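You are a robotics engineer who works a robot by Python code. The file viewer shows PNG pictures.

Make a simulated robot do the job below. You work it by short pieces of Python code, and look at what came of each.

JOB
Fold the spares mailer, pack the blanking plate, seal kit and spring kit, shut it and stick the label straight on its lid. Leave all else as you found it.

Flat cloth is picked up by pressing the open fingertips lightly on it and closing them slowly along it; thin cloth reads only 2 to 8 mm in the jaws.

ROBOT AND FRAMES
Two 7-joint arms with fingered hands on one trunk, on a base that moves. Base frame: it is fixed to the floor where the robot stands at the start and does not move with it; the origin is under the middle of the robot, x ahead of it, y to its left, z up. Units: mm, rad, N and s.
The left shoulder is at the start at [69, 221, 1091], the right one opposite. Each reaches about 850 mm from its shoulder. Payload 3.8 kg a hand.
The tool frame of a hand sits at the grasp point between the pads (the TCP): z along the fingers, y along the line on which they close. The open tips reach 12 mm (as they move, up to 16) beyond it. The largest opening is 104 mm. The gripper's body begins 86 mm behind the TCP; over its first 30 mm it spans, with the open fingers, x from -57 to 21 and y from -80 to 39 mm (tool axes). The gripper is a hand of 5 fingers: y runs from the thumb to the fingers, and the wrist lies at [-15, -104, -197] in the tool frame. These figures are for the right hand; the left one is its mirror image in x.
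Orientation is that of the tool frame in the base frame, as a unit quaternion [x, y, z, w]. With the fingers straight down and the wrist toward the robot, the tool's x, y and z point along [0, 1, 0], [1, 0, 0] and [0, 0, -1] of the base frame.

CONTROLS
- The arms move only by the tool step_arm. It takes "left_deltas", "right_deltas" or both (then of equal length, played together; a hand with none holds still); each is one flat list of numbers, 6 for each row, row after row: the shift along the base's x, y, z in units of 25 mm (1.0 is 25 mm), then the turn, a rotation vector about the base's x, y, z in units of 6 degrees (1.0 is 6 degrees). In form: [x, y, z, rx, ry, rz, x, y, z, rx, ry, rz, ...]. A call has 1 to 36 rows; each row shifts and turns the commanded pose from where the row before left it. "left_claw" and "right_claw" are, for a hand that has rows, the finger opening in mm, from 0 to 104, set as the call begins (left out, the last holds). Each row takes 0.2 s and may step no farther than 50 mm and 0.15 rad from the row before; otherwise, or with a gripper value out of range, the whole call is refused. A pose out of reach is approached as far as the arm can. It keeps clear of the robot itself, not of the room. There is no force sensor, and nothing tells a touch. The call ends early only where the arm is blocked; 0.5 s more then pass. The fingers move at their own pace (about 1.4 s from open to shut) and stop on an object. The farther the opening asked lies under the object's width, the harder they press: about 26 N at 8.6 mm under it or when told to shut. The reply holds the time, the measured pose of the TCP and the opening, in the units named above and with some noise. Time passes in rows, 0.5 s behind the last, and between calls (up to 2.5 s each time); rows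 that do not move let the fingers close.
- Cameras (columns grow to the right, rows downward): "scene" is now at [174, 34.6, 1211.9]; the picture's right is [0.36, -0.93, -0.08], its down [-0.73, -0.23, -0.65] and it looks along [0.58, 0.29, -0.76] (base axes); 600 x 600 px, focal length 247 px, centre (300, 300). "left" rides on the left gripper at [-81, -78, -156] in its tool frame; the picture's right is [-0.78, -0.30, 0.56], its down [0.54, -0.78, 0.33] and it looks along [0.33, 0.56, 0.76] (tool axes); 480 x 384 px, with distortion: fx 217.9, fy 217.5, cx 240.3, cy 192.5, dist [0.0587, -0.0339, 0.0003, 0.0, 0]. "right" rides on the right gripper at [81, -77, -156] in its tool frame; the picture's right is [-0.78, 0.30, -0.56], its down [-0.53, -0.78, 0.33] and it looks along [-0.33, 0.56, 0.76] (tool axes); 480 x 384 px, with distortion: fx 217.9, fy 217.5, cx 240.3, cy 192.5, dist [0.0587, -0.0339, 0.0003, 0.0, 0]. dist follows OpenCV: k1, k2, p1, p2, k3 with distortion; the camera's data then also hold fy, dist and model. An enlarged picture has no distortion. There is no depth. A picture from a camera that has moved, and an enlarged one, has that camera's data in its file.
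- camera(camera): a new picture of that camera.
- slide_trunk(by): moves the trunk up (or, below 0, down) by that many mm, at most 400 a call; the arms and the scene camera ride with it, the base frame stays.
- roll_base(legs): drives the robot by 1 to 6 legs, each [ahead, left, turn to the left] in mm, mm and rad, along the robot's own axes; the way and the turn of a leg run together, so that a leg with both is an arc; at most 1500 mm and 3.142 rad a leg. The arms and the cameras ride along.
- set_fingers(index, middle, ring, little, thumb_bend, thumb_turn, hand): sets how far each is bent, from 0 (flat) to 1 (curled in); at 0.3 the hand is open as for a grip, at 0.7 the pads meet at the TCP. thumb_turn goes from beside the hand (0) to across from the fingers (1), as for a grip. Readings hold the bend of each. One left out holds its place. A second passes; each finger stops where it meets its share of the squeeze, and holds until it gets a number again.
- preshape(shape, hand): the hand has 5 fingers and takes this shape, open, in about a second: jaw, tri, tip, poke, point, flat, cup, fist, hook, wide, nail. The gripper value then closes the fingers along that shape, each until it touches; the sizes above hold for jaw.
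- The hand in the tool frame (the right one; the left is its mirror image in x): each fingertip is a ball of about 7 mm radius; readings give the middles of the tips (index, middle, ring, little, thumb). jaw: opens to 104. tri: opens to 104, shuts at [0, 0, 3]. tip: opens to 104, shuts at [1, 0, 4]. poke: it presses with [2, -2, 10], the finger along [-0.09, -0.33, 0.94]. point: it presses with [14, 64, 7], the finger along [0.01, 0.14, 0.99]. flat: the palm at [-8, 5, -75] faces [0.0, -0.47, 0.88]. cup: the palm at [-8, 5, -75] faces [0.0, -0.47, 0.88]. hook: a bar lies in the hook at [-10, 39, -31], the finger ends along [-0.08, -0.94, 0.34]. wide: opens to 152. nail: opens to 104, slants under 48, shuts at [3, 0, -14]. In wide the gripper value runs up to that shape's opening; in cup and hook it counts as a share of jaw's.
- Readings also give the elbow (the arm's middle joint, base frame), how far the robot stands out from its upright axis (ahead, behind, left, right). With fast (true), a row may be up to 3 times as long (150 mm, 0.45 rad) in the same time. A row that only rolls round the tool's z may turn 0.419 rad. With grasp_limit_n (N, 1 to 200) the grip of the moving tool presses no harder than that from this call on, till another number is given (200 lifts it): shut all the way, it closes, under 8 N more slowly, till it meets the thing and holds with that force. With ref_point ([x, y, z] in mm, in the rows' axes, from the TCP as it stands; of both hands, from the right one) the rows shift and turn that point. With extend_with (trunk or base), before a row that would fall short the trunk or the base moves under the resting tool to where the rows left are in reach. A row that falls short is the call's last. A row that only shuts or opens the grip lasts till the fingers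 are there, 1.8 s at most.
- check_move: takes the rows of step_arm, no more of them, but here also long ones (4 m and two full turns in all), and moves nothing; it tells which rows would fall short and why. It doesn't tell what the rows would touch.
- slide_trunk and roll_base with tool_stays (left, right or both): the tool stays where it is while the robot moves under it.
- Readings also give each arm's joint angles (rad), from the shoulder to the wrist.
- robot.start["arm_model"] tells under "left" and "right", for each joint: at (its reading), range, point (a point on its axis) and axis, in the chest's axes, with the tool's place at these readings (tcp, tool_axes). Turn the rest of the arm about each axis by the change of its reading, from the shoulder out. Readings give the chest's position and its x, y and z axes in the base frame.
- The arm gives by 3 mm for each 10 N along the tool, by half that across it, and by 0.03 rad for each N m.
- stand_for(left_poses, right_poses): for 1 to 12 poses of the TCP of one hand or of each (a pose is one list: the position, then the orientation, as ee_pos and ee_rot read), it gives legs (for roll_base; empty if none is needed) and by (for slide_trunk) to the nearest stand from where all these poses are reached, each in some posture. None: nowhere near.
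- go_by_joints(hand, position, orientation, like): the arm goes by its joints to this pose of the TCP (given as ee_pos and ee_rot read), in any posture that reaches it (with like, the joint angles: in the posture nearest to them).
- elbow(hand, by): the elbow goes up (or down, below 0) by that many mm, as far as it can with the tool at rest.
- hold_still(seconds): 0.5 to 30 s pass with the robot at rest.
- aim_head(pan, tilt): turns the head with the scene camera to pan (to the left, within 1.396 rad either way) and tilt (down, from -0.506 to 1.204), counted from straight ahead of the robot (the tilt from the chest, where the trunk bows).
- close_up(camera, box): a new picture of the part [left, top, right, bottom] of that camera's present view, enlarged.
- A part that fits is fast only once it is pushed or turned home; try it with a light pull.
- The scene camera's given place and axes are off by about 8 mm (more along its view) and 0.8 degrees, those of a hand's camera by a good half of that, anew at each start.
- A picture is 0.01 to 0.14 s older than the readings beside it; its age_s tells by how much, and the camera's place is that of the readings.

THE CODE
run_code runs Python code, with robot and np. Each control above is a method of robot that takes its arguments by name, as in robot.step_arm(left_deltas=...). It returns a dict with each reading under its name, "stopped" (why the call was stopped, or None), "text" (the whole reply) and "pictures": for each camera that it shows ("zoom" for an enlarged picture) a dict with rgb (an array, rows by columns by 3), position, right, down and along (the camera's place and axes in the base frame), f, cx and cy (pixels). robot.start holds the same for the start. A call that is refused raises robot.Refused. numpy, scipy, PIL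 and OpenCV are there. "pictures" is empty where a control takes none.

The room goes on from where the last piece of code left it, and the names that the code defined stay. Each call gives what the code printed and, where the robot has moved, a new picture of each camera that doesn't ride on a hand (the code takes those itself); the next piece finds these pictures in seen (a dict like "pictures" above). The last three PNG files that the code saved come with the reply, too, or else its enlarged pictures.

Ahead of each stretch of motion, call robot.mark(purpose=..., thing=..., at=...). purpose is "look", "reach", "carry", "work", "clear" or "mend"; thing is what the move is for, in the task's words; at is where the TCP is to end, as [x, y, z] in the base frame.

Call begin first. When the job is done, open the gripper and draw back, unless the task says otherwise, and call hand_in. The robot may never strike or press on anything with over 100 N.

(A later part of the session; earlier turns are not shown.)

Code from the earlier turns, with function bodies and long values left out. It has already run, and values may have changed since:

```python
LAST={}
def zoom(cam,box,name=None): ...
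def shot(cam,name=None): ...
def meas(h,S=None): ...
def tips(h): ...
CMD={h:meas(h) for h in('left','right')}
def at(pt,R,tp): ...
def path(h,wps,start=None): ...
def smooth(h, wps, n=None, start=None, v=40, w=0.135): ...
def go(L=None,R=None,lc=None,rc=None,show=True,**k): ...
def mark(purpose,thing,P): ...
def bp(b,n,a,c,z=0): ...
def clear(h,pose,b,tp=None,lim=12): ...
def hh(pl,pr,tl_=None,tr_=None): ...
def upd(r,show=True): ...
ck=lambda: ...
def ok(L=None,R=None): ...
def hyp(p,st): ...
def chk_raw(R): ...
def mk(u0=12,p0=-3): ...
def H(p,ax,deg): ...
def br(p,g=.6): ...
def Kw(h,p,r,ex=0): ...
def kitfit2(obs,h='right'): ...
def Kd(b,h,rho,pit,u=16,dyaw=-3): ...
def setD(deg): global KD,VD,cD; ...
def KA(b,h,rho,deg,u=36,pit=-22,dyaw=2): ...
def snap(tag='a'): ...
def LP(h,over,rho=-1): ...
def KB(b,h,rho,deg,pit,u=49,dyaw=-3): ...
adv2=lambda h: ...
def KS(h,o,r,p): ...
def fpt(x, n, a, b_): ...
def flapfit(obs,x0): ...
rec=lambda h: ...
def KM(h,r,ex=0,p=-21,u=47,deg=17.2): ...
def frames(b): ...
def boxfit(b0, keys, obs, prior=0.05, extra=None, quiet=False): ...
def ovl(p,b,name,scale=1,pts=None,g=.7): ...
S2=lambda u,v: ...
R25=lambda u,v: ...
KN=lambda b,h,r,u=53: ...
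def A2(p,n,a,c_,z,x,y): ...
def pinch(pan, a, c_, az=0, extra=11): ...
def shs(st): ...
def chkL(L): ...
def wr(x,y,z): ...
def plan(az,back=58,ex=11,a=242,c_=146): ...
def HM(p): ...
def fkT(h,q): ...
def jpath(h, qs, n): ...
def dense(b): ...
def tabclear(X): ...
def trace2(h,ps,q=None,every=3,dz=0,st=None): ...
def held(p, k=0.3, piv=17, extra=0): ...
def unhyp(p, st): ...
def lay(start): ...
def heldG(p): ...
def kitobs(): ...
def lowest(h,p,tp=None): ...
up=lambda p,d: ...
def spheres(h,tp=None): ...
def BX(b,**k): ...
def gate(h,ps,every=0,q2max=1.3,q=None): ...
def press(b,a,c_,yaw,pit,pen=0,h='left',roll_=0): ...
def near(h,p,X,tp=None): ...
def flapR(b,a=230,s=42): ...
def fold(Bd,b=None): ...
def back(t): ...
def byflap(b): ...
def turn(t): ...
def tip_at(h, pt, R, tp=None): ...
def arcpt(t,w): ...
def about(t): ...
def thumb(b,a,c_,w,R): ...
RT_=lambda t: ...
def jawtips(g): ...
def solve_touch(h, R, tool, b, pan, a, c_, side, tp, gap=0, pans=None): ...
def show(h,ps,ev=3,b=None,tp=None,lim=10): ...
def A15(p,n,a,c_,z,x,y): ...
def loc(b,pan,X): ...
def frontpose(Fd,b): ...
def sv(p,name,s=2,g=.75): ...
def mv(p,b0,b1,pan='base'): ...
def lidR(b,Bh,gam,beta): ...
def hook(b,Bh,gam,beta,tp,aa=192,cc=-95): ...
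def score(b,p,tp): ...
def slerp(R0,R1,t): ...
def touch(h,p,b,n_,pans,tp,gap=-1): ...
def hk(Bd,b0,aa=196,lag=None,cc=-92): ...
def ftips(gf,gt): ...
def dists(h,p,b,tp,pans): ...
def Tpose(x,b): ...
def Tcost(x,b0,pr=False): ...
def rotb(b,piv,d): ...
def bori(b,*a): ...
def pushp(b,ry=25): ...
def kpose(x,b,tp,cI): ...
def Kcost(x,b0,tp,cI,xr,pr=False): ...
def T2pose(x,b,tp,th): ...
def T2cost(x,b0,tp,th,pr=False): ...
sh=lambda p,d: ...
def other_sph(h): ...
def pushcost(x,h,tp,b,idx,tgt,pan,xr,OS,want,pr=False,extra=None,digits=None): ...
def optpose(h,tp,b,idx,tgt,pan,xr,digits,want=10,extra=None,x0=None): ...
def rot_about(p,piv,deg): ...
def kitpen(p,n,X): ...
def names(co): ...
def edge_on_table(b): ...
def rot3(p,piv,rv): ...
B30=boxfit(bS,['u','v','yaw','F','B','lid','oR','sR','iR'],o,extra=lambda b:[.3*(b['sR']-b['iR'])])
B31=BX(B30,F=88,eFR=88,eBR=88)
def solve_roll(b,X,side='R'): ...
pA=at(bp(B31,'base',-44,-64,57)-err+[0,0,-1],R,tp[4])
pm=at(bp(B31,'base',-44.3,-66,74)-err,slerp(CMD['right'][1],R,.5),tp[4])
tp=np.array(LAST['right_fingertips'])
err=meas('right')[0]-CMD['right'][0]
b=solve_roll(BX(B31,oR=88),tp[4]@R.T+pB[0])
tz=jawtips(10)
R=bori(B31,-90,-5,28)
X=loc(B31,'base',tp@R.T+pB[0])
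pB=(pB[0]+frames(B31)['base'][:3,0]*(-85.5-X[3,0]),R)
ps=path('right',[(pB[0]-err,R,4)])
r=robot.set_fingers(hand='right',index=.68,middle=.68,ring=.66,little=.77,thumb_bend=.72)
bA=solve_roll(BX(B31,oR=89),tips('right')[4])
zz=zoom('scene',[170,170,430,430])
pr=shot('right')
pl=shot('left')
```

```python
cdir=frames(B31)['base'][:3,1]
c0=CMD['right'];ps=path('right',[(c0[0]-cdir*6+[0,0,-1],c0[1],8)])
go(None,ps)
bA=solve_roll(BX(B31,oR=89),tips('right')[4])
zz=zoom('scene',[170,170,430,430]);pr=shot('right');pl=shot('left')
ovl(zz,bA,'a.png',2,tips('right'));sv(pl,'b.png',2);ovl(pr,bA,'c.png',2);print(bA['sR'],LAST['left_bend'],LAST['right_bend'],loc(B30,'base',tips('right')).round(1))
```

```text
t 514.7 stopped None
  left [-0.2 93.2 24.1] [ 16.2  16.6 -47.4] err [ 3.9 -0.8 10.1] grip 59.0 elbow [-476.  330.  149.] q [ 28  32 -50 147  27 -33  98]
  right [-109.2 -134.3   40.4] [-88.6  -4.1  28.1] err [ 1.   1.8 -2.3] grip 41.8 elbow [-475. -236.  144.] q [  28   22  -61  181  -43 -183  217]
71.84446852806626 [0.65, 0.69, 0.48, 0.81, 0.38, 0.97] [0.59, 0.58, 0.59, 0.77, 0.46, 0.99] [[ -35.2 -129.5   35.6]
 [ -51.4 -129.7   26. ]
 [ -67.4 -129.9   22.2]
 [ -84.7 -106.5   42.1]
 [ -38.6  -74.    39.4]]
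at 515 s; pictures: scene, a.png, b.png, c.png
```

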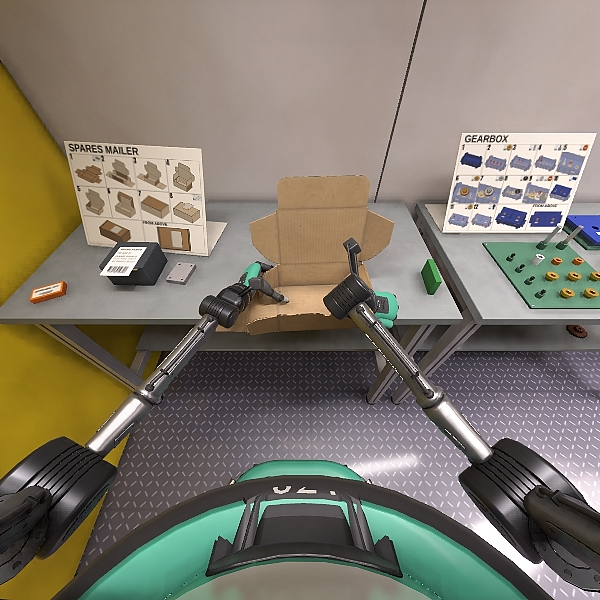

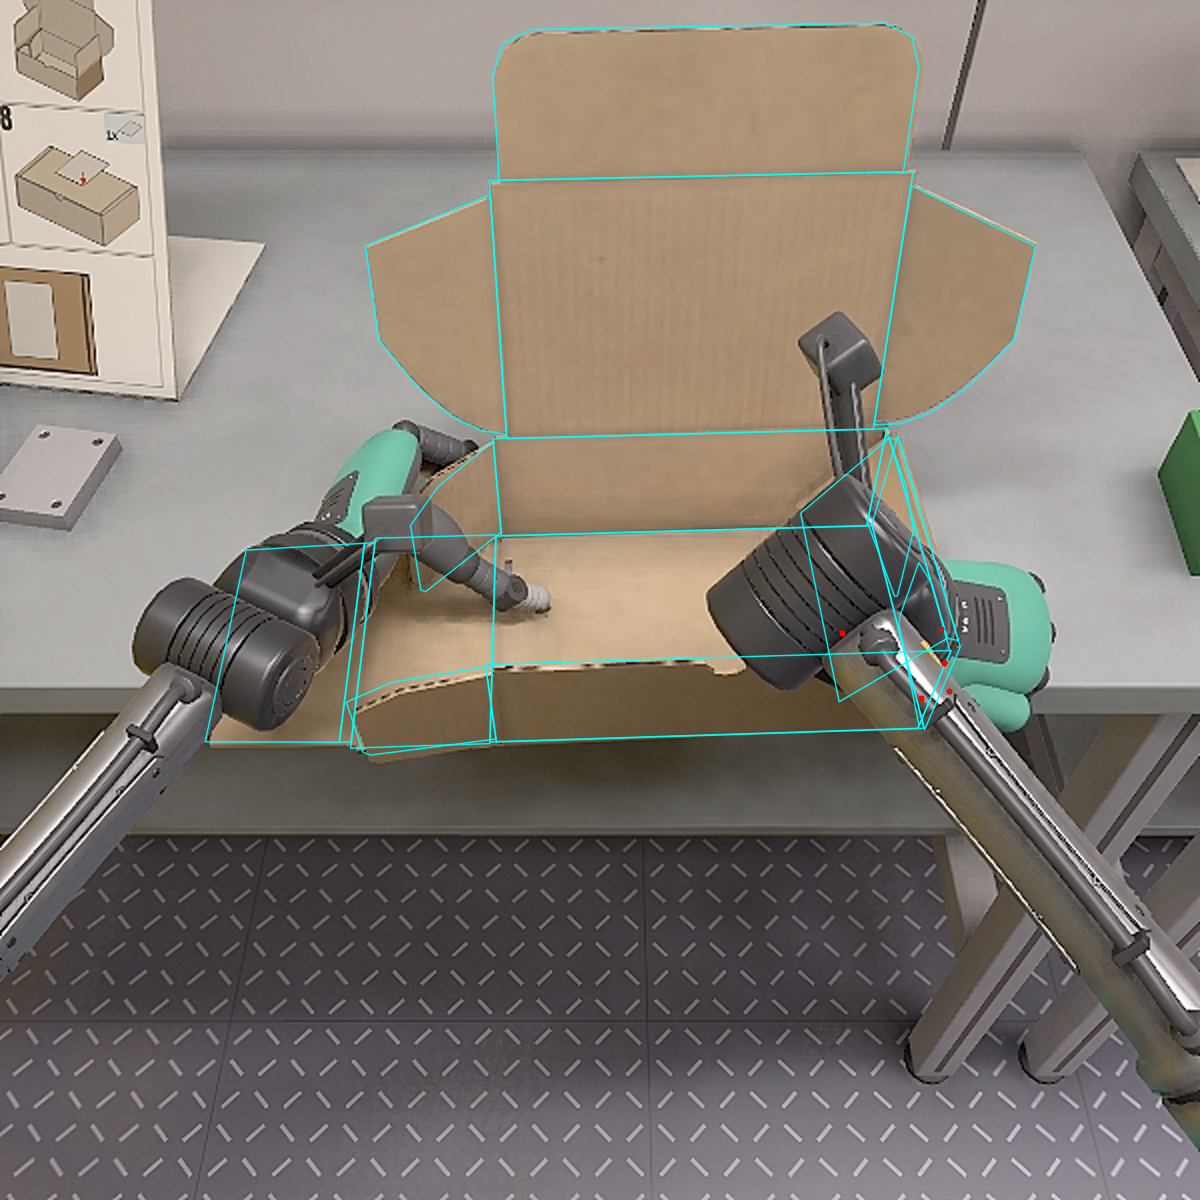

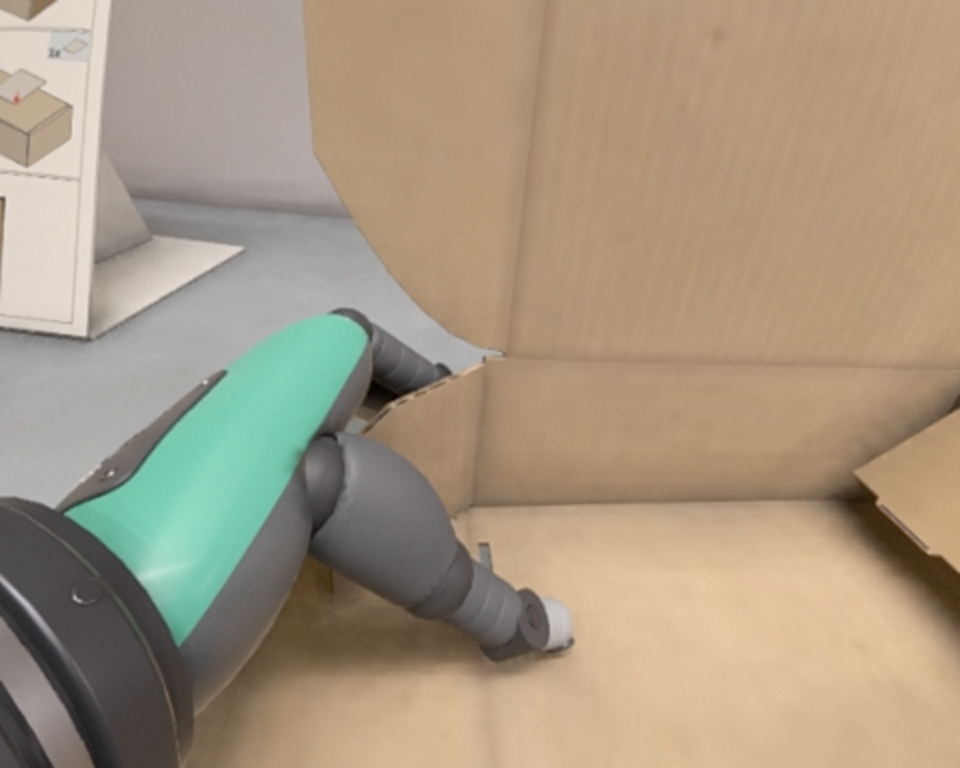

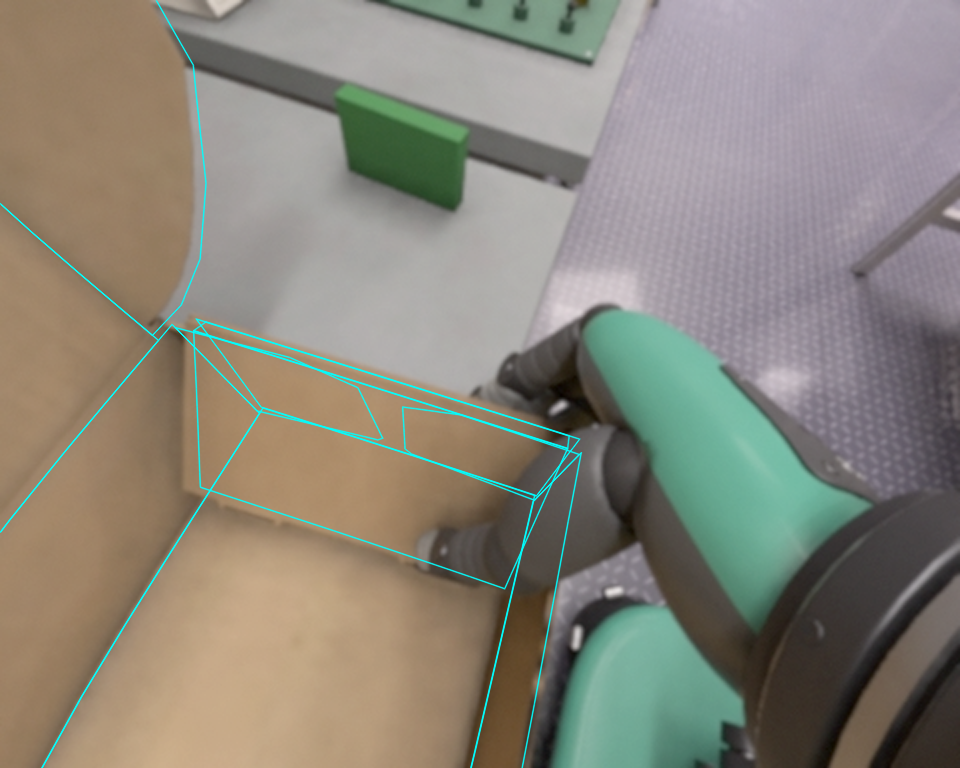

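```python
tp=np.array(LAST['right_fingertips']);err=np.array([1,0,-2.3]);print(tp.round(1))
R=bori(B31,-89,1,16)
pC=(bp(B31,'base',-41,-113.5,24),R)
tz=tp.copy();tz[4]=[0,-10,3]
print(loc(B31,'base',tp@R.T+pC[0]).round(),loc(B31,'base',tz@R.T+pC[0]).round()[4],clear('right',pC,BX(B31,oR=90,sR=90,iR=90),tz,10))
ps=path('right',[(pC[0]-err,R,8)]);gate('right',ps,0);ok(None,ps)
```

```text
[[  6.3  18.2   5.8]
 [-12.5  19.3   6.6]
 [-28.4  20.    2.4]
 [-35.3  -4.5 -22. ]
 [  2.5 -37.4   4. ]]
[[ -33. -132.   20.]
 [ -51. -133.   15.]
 [ -67. -134.   14.]
 [ -81. -110.   35.]
 [ -38.  -76.   20.]] [ -40. -104.   21.] {'F': ('littletip', -4.7), 'eFR': ('little', -3.0), 'oR': ('little', -2.7), 'iR': ('thumbtip', 0.3), 'table': ('middletip', 8.9)}
right end q [  39.   15.  -61.  165.  -41. -193.  200.] bad []
check 8 rows: every row is in reach
right fingertips at the last pose, as now bent (base frame): [[623.0, -213.0, 870.0], [607.0, -221.0, 864.0], [592.0, -228.0, 864.0], [569.0, -210.0, 884.0], [598.0, -163.0, 868.0]]
at 515 s; pictures: scene
```

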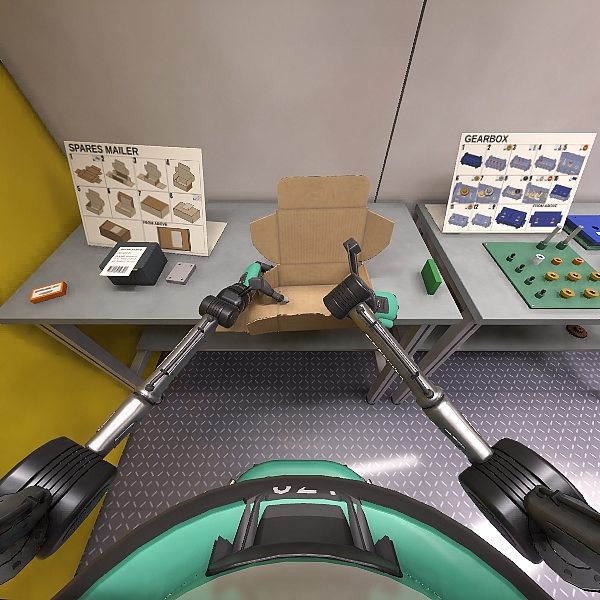

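```python
R=bori(B31,-89,-2,24)
pC=(bp(B31,'base',-42.5,-114.5,29),R)
print(loc(B31,'base',tp@R.T+pC[0]).round(),clear('right',pC,BX(B31,oR=90,sR=90,iR=90),tz,10))
ps=path('right',[(pC[0]-err,R,6)]);ok(None,ps)
mark('work','right inner wall of the mailer: press it against the ears',pC[0])
go(None,ps)
bA=solve_roll(BX(B31,oR=89),tips('right')[4])
zz=zoom('scene',[170,170,430,430]);pr=shot('right');pl=shot('left')
sv(pl,'b.png',2);ovl(pr,bA,'c.png',2);print(bA['sR'],LAST['left_bend'],LAST['right_bend'],loc(B30,'base',tips('right')).round(1))
```

```text
[[ -34. -132.   26.]
 [ -51. -134.   17.]
 [ -67. -134.   15.]
 [ -84. -111.   35.]
 [ -39.  -77.   28.]] {'F': ('littletip', -2.0), 'eFR': ('littletip', -0.5), 'oR': ('little', 0.1), 'sR': ('thumb', 8.5), 'iR': ('thumbtip', -0.6)}
check 6 rows: every row is in reach
right fingertips at the last pose, as now bent (base frame): [[623.0, -215.0, 875.0], [607.0, -222.0, 867.0], [592.0, -229.0, 865.0], [567.0, -213.0, 884.0], [597.0, -165.0, 876.0]]
t 516.4 stopped None
  left [-2.  92.2 25.4] [ 16.3  16.8 -47.3] err [ 2.1 -1.7 11.4] grip 58.9 elbow [-473.  330.  146.] q [ 28  32 -50 147  27 -33  98]
  right [-107.8 -135.4   38.9] [-86.7  -2.   25.2] err [1.6 2.1 6.2] grip 41.1 elbow [-465. -235.  146.] q [  31   21  -61  178  -42 -184  212]
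72.39697797378592 [0.65, 0.69, 0.48, 0.81, 0.38, 0.97] [0.6, 0.6, 0.62, 0.77, 0.46, 0.98] [[ -33.2 -129.6   34.3]
 [ -49.3 -129.9   25.1]
 [ -65.6 -129.1   23.4]
 [ -85.5 -109.2   42.8]
 [ -37.7  -73.3   36.7]]
at 516 s; pictures: scene, b.png, c.png
```

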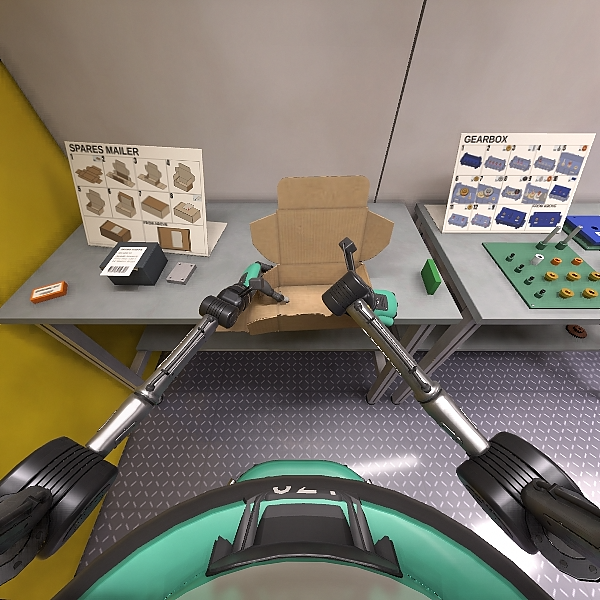

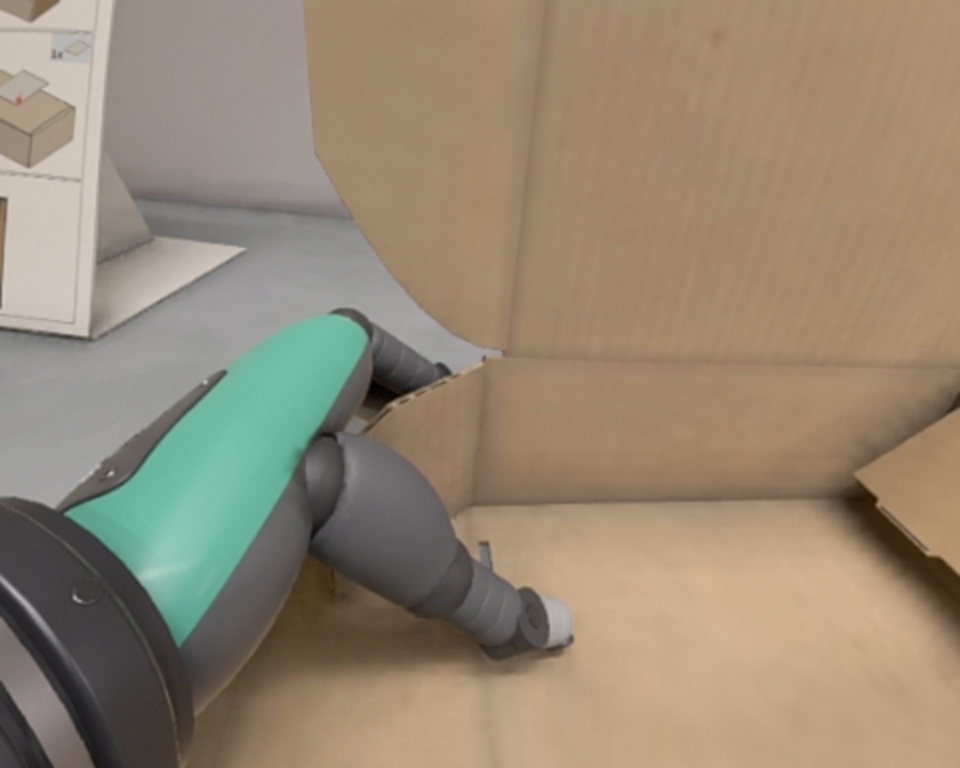

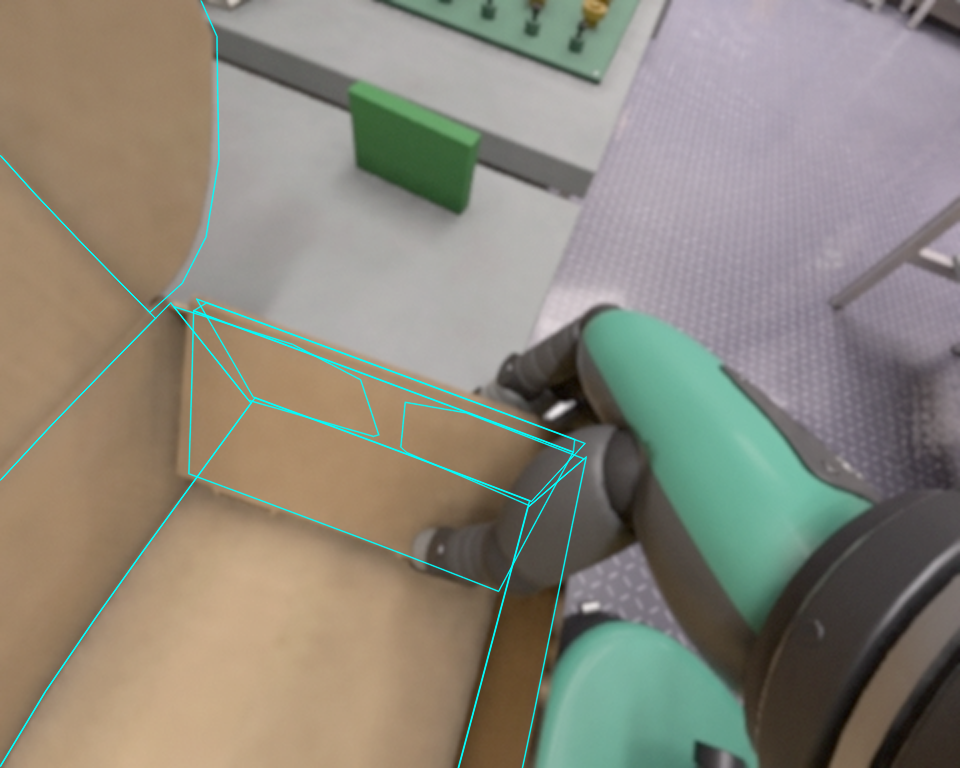

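```python
z1=zoom('right',[65,135,125,183]);z2=zoom('scene',[345,245,385,285]);z3=zoom('left',[410,170,480,290])
sv(z1,'a.png',2,.7);sv(z2,'b.png',1.5,.7);sv(z3,'c.png',1.5,.55);print(np.round(LAST['right_fingertips'],1))
```

```text
[[  6.4  17.4   5.9]
 [-12.1  17.7   7.4]
 [-27.5  16.7   2. ]
 [-37.2  -4.2 -23.2]
 [  3.4 -39.    4.1]]
at 516 s; pictures: a.png, b.png, c.png
```

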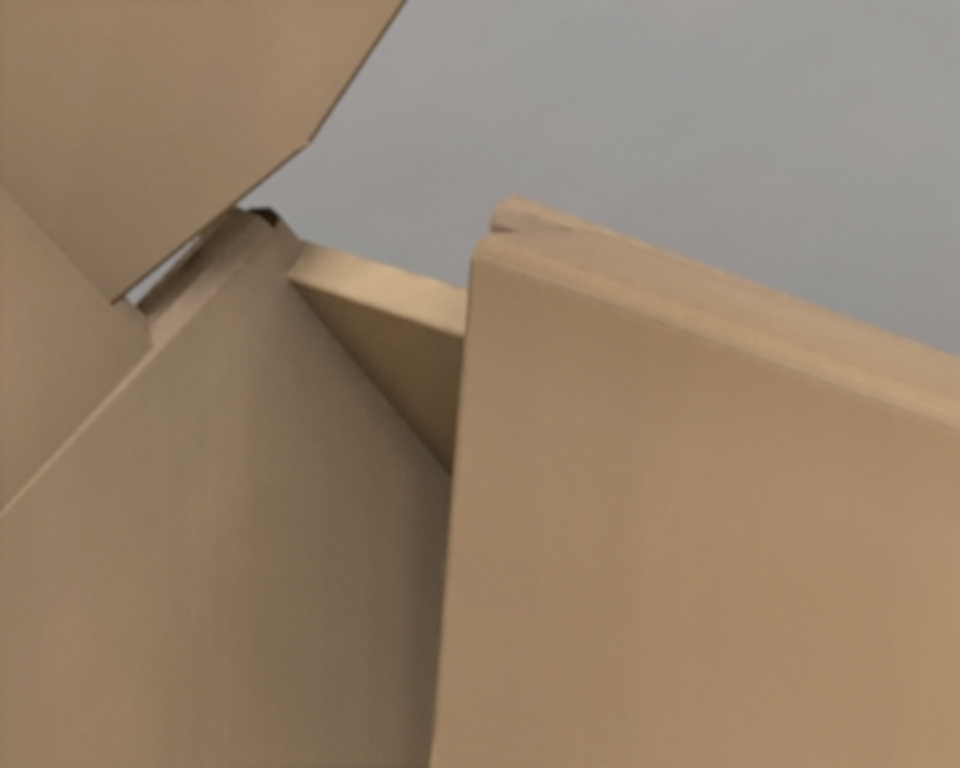

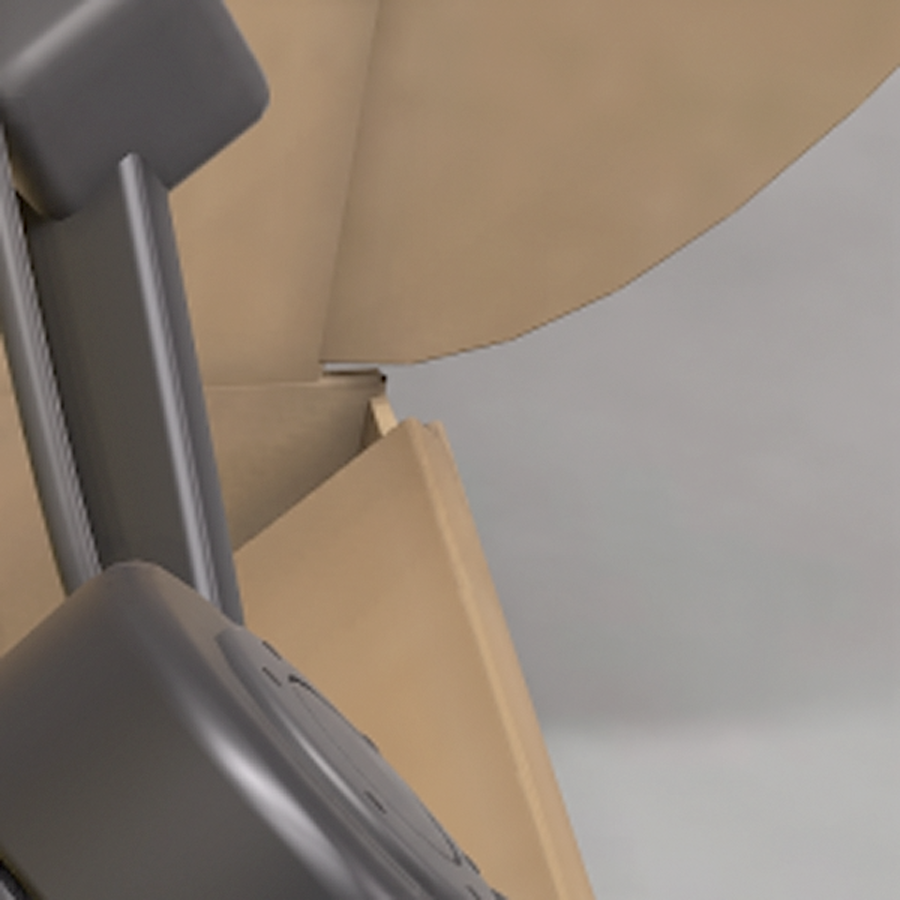

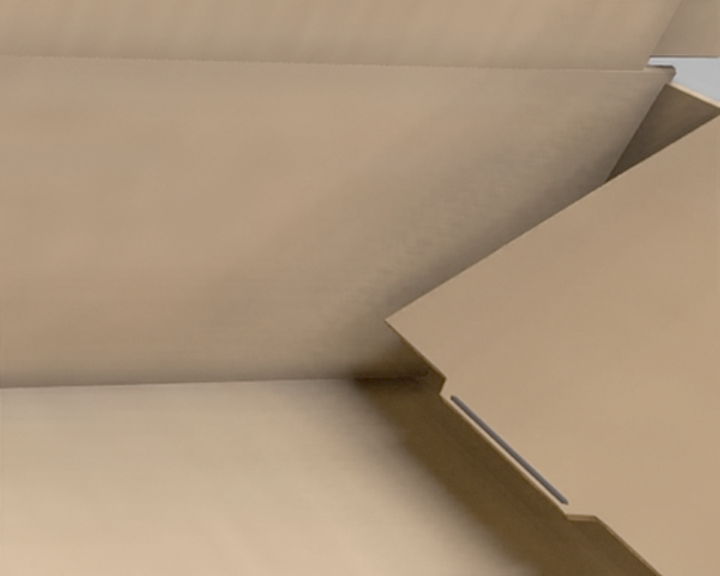

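```python
c0=CMD['right'];ps=[(c0[0]-cdir*.5+[0,0,1],c0[1])]*6
go(None,ps,rc=0)
bA=solve_roll(BX(B31,oR=89),tips('right')[4])
zz=zoom('scene',[170,170,430,430]);pr=shot('right');pl=shot('left')
ovl(zz,bA,'a.png',2);sv(pl,'b.png',2);ovl(pr,bA,'c.png',2);print(bA['sR'],LAST['left_bend'],LAST['right_bend'],loc(B30,'base',tips('right')).round(1))
```

```text
t 517.7 stopped None
  left [-1.7 92.2 25.4] [ 16.1  16.7 -47.3] err [ 2.3 -1.8 11.4] grip 58.9 elbow [-475.  331.  146.] q [ 28  32 -50 147  27 -33  98]
  right [-107.8 -136.3   39.3] [-86.8  -1.7  25. ] err [1.5 1.6 5.6] grip 17.8 elbow [-467. -234.  144.] q [  31   21  -62  177  -42 -185  211]
73.62452359462607 [0.65, 0.69, 0.48, 0.81, 0.38, 0.97] [0.62, 0.63, 0.63, 0.71, 0.55, 0.99] [[ -36.9 -126.7   33.8]
 [ -49.7 -128.3   27.9]
 [ -66.8 -128.3   24.5]
 [ -86.2 -120.6   30.8]
 [ -37.9  -76.2   36.5]]
at 518 s; pictures: scene, a.png, b.png, c.png
```

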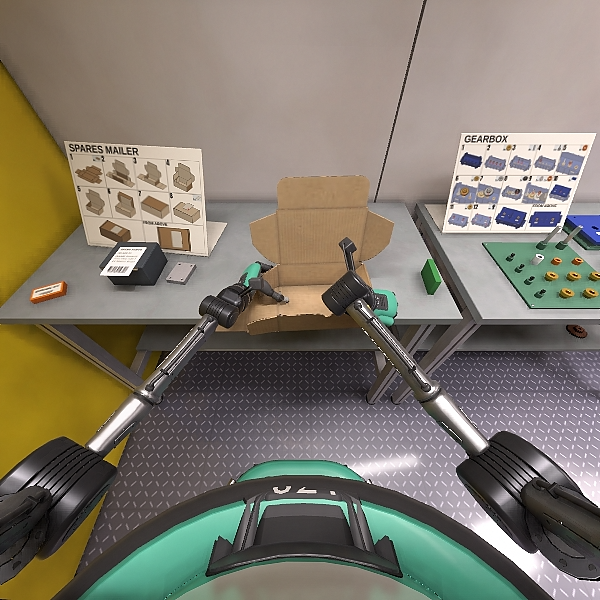

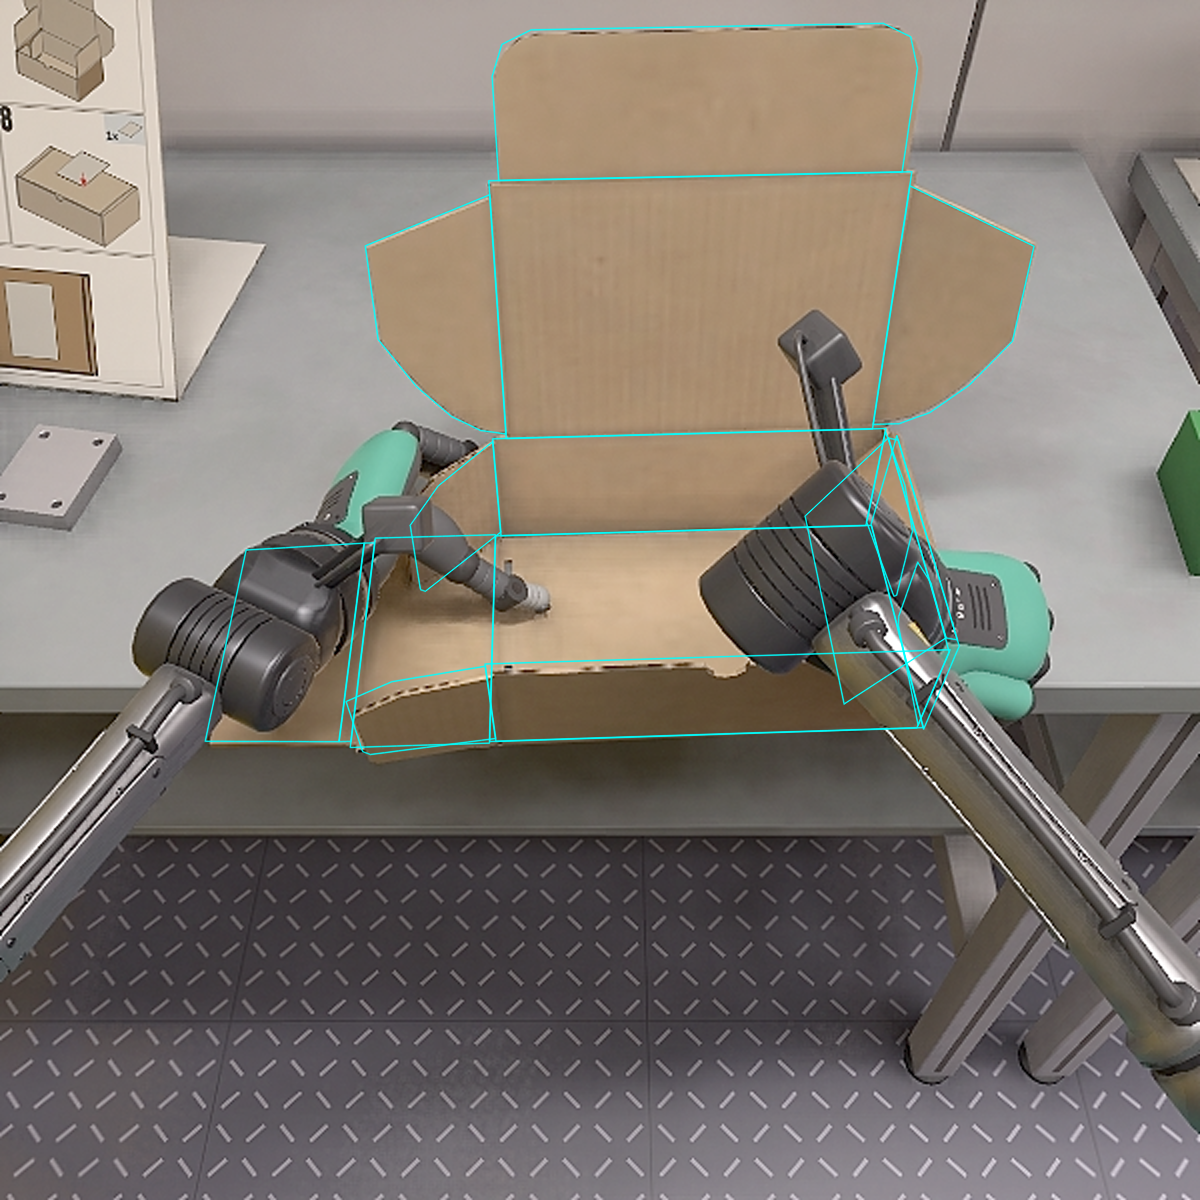

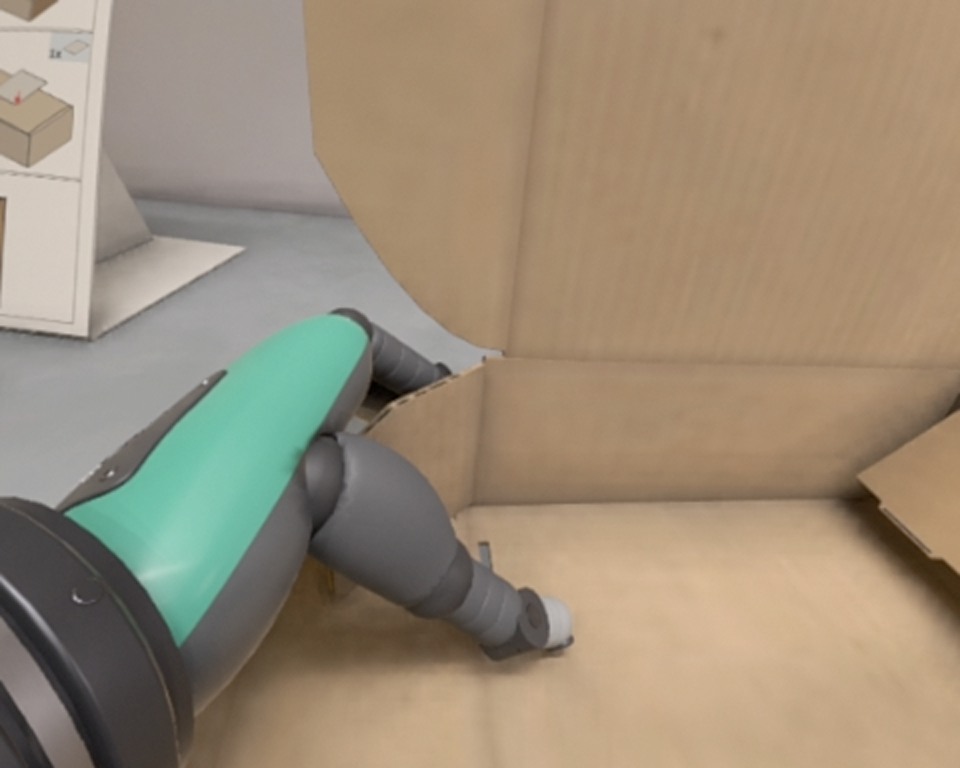

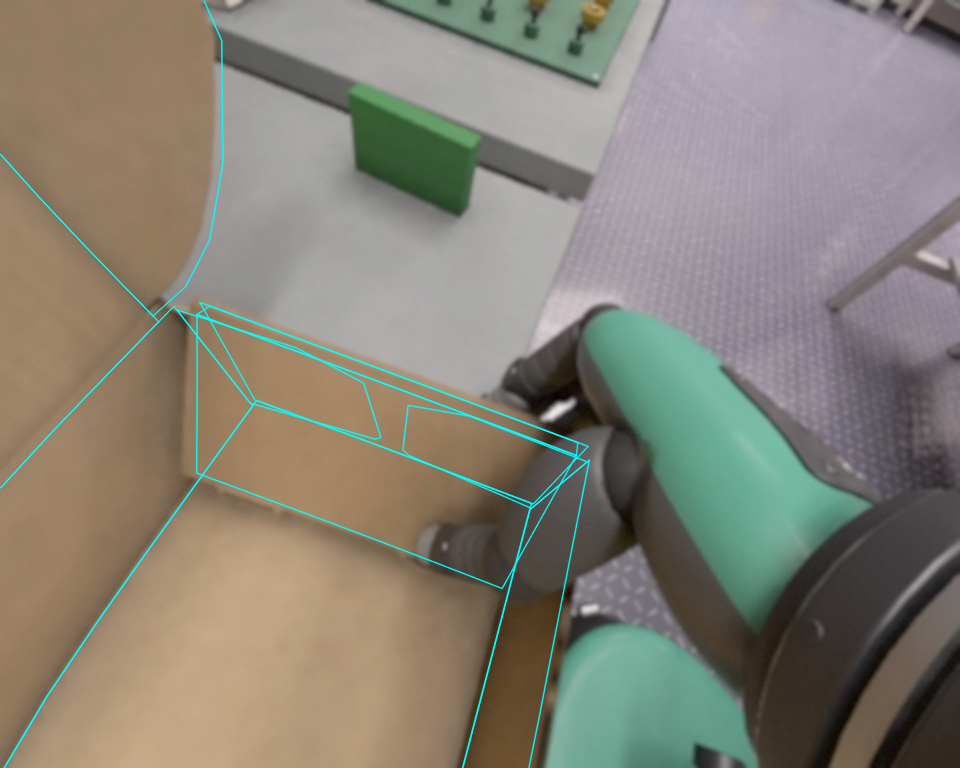

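```python
tp=np.array(LAST['right_fingertips']);print(tp.round(1))
b=BX(B31,oR=89,sR=65,iR=73,F=86)
n,X,r,D=dists('right',meas('right'),b,tp,['F','sR','iR','oR','eFR']);n=np.array(n);Xb=loc(b,'base',X)
for nm in ['thumb','thenar','palm','little','ring']:
    m=n==nm;print(nm,{k:round(float(d[m].min()),1) for k,d in D.items()})
print(Xb[(n=='thumb')|(n=='thenar')].round())
z1=zoom('right',[220,220,320,320]);sv(z1,'a.png',2,.6)
z2=zoom('scene',[305,290,375,340]);sv(z2,'b.png',1.5,.6)
```

```text
[[  2.8  13.5   5.4]
 [-11.4  15.1   5.3]
 [-28.3  14.9   1.1]
 [-43.2   6.7 -12.5]
 [  3.1 -37.1   4.3]]
thumb {'F': 10.0, 'sR': 24.6, 'iR': -8.2, 'oR': 31.0, 'eFR': 27.9}
thenar {'F': 10.7, 'sR': 23.1, 'iR': 21.5, 'oR': 29.6, 'eFR': 27.2}
palm {'F': 27.1, 'sR': 27.5, 'iR': 28.0, 'oR': 26.3, 'eFR': 28.5}
little {'F': 1.0, 'sR': 30.4, 'iR': 31.1, 'oR': 0.8, 'eFR': 1.0}
ring {'F': 8.3, 'sR': 28.7, 'iR': 33.1, 'oR': 0.4, 'eFR': 3.9}
[[-38. -76.  36.]
 [-41. -74.  44.]
 [-45. -73.  51.]
 [-48. -72.  58.]
 [-52. -72.  66.]
 [-55. -73.  73.]
 [-58. -75.  80.]
 [-62. -78.  87.]
 [-65. -80.  95.]
 [-70. -83. 106.]
 [-75. -86. 116.]
 [-80. -90. 127.]]
at 518 s; pictures: a.png, b.png
```

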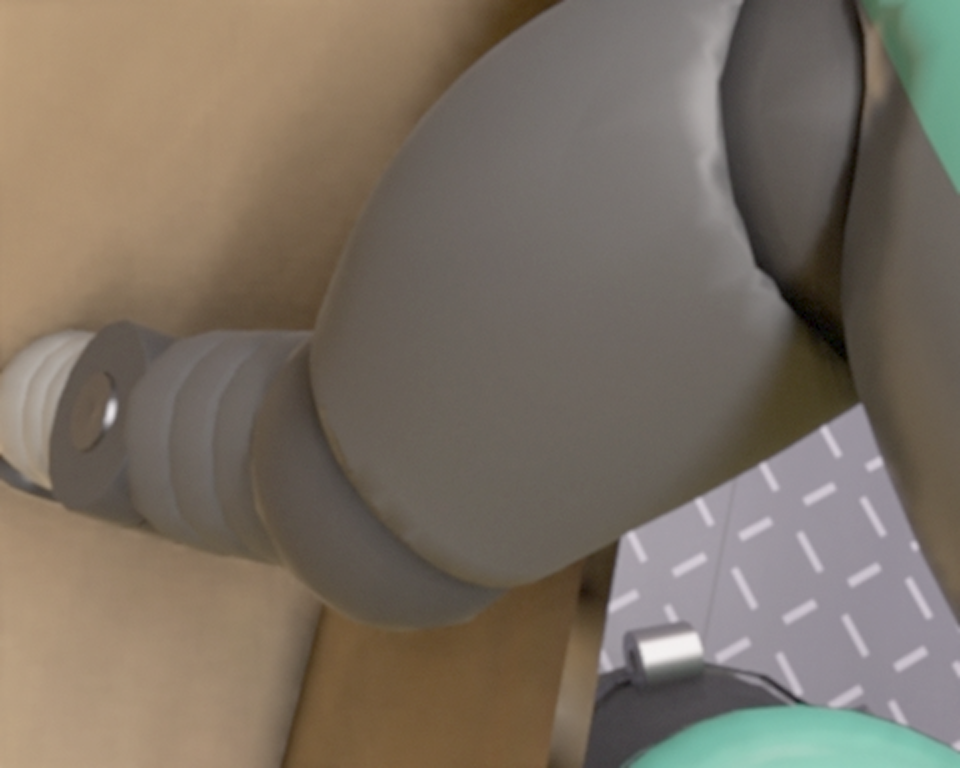

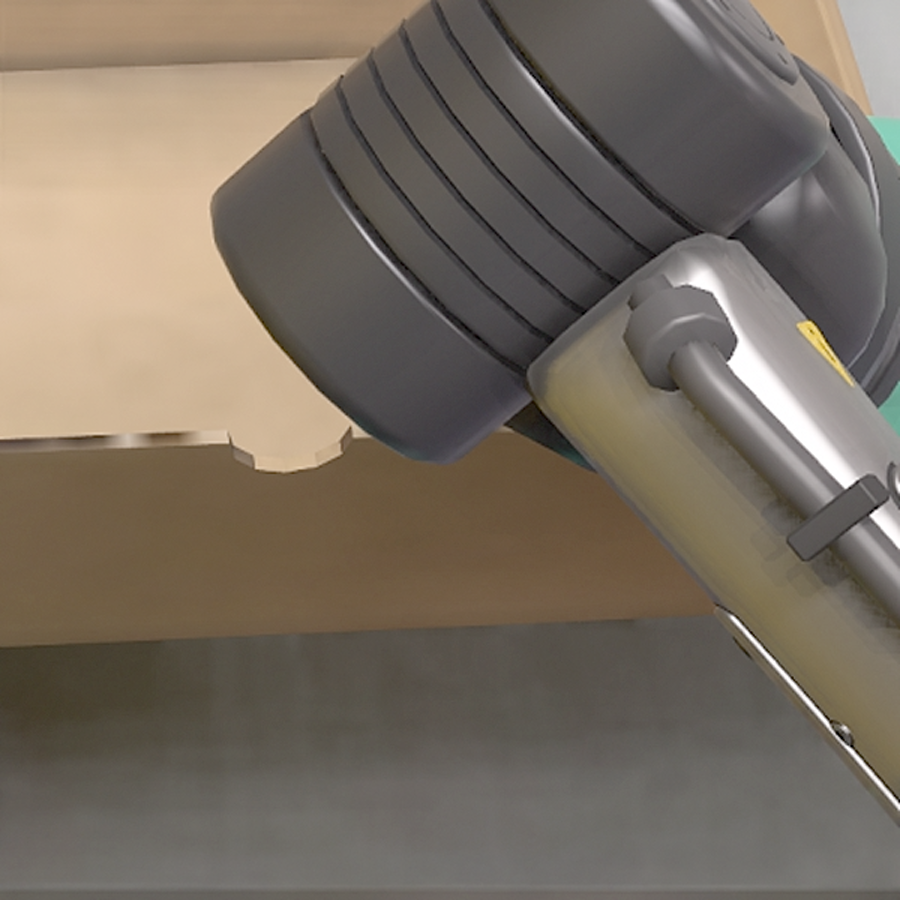

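```python
LT=tips('left')[4].copy();tl=np.array(LAST['left_fingertips']);print(loc(B31,'base',tips('left')).round(1))
for rv in [(-3,-8,-1),(-4,-10,-1),(-4,-12,-1.5)]:
    p=rot3(meas('left'),LT,rv);X=loc(B31,'base',tl@p[1].T+p[0]);X0_=loc(B31,'base',tips('left'))
    off=X0_[0,0]-76-X0_[0,2]*np.tan(np.radians(7))
    Bv=90-np.degrees(np.arctan2(X[0,0]-off-76,X[0,2]));print(rv,round(off,1),round(Bv,1),X[:2].round(1).tolist(),clear('left',p,BX(B31,B=min(Bv,90),lid=-6,eBL=45),lim=12),hh(p,meas('right')))
print(loc(B31,'base',meas('right')[0]+meas('right')[1]@[86,-85,-167]).round(),clear('right',meas('right'),BX(B31,B=91,lid=-4),lim=60).get('lid'))
```

```text
[[ 85.2 105.9  27.8]
 [ 82.  117.3  15.2]
 [107.5 139.3  11.7]
 [ 50.7 148.3  12.5]
 [ 14.8  91.7  11.6]]
(-3, -8, -1) 5.8 88.7 [[82.6, 105.9, 36.5], [81.4, 116.6, 23.0]] {'base': ('thumbtip', 2.9), 'B': ('middletip', -3.5), 'dL': ('index', 5.7), 'eBL': ('middletip', -3.5), 'eFL': ('wrist', 1.6), 'oL': ('littletip', 5.7), 'table': ('thumbtip', 5.4)} ('cam', 'wrist', 108)
(-4, -10, -1) 5.8 90.1 [[81.8, 106.4, 38.5], [81.0, 116.8, 24.7]] {'base': ('thumbtip', 2.9), 'B': ('middletip', -3.3), 'dL': ('index', 5.7), 'eBL': ('middletip', -3.3), 'eFL': ('wrist', -0.7), 'oL': ('littletip', 5.9), 'table': ('thumbtip', 5.4)} ('cam', 'wrist', 111)
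(-4, -12, -1.5) 5.8 91.3 [[80.9, 105.9, 40.8], [80.7, 116.3, 27.0]] {'base': ('thumbtip', 2.9), 'B': ('middletip', -3.7), 'dL': ('index', 3.6), 'eBL': ('middletip', -3.7), 'eFL': ('wrist', -1.8), 'oL': ('littletip', 7.1), 'table': ('thumbtip', 5.4)} ('cam', 'wrist', 112)
[[-36. -34. 228.]] None
at 518 s; pictures: none, as the robot has not moved
```

```python
rv=(-3,-10,-3);p=rot3(meas('left'),LT,rv);print(clear('left',p,BX(B31,B=90,lid=-6,eBL=45),lim=12))
mark('mend','back wall of the mailer: press it upright',rot3(CMD['left'],LT,rv)[0])
r=robot.set_fingers(hand='right',thumb_bend=.42,little=.78);upd(r,False);print(LAST['right_bend'],loc(B31,'base',tips('right')).round(1))
pL=rot3(CMD['left'],LT,rv);ls=path('left',[(pL[0],pL[1],5)])
c0=CMD['right'];ps=path('right',[(c0[0]+[0,0,8]+cdir*1.5,c0[1],2)])
ok(ls,ps);go(ls,ps)
zz=zoom('scene',[170,170,430,430]);pr=shot('right');pl=shot('left');z1=zoom('right',[65,135,125,183])
ovl(zz,BX(B31,B=89,sR=70,iR=70,oR=89),'a.png',2);sv(z1,'b.png',2);sv(pl,'c.png',2);print(LAST['left_bend'],LAST['right_bend'],loc(B31,'base',tips('right')).round(1),loc(B31,'base',tips('left')).round(1))
```

```text
{'base': ('thumbtip', 2.9), 'B': ('middletip', -2.7), 'dL': ('index', 2.6), 'eBL': ('littletip', -2.7), 'eFL': ('wrist', 3.2), 'oL': ('littletip', 7.1), 'table': ('thumbtip', 5.4)}
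[0.61, 0.62, 0.63, 0.75, 0.36, 0.98] [[ -36.5 -131.6   24.7]
 [ -49.3 -131.9   18.4]
 [ -66.  -132.9   16.6]
 [ -83.1 -114.    30.4]
 [ -39.   -58.7   28.9]]
check 5 rows: every row is in reach
left fingertips at the last pose, as now bent (base frame): [[646.0, 47.0, 882.0], [641.0, 57.0, 869.0], [659.0, 86.0, 869.0], [604.0, 77.0, 859.0], [587.0, 12.0, 853.0]]
right fingertips at the last pose, as now bent (base frame): [[618.0, -213.0, 883.0], [606.0, -217.0, 877.0], [590.0, -224.0, 875.0], [567.0, -214.0, 889.0], [589.0, -147.0, 887.0]]
t 520.2 stopped None
  left [-1.5 91.  32.2] [ 14.8  25.1 -53.2] err [ 2.4 -0.4  9.7] grip 59.3 elbow [-475.  345.  156.] q [ 29  38 -57 141  30  -5  98]
  right [-106.8 -137.9   35.5] [-87.7  -1.   24.3] err [ 2.5 -1.5 -6.1] grip 54.2 elbow [-464. -232.  144.] q [  32   20  -62  176  -44 -187  211]
[0.65, 0.69, 0.48, 0.81, 0.38, 0.96] [0.6, 0.62, 0.62, 0.79, 0.37, 0.98] [[ -36.4 -130.9   29.6]
 [ -47.9 -131.4   23.5]
 [ -66.2 -132.3   21.4]
 [ -84.7 -107.    43.4]
 [ -38.1  -62.    33.6]] [[ 84.3 104.4  36.8]
 [ 83.9 115.1  23.2]
 [111.  135.4  22.7]
 [ 56.3 147.9  12.7]
 [ 15.5  91.8  10.9]]
at 520 s; pictures: scene, a.png, b.png, c.png
```

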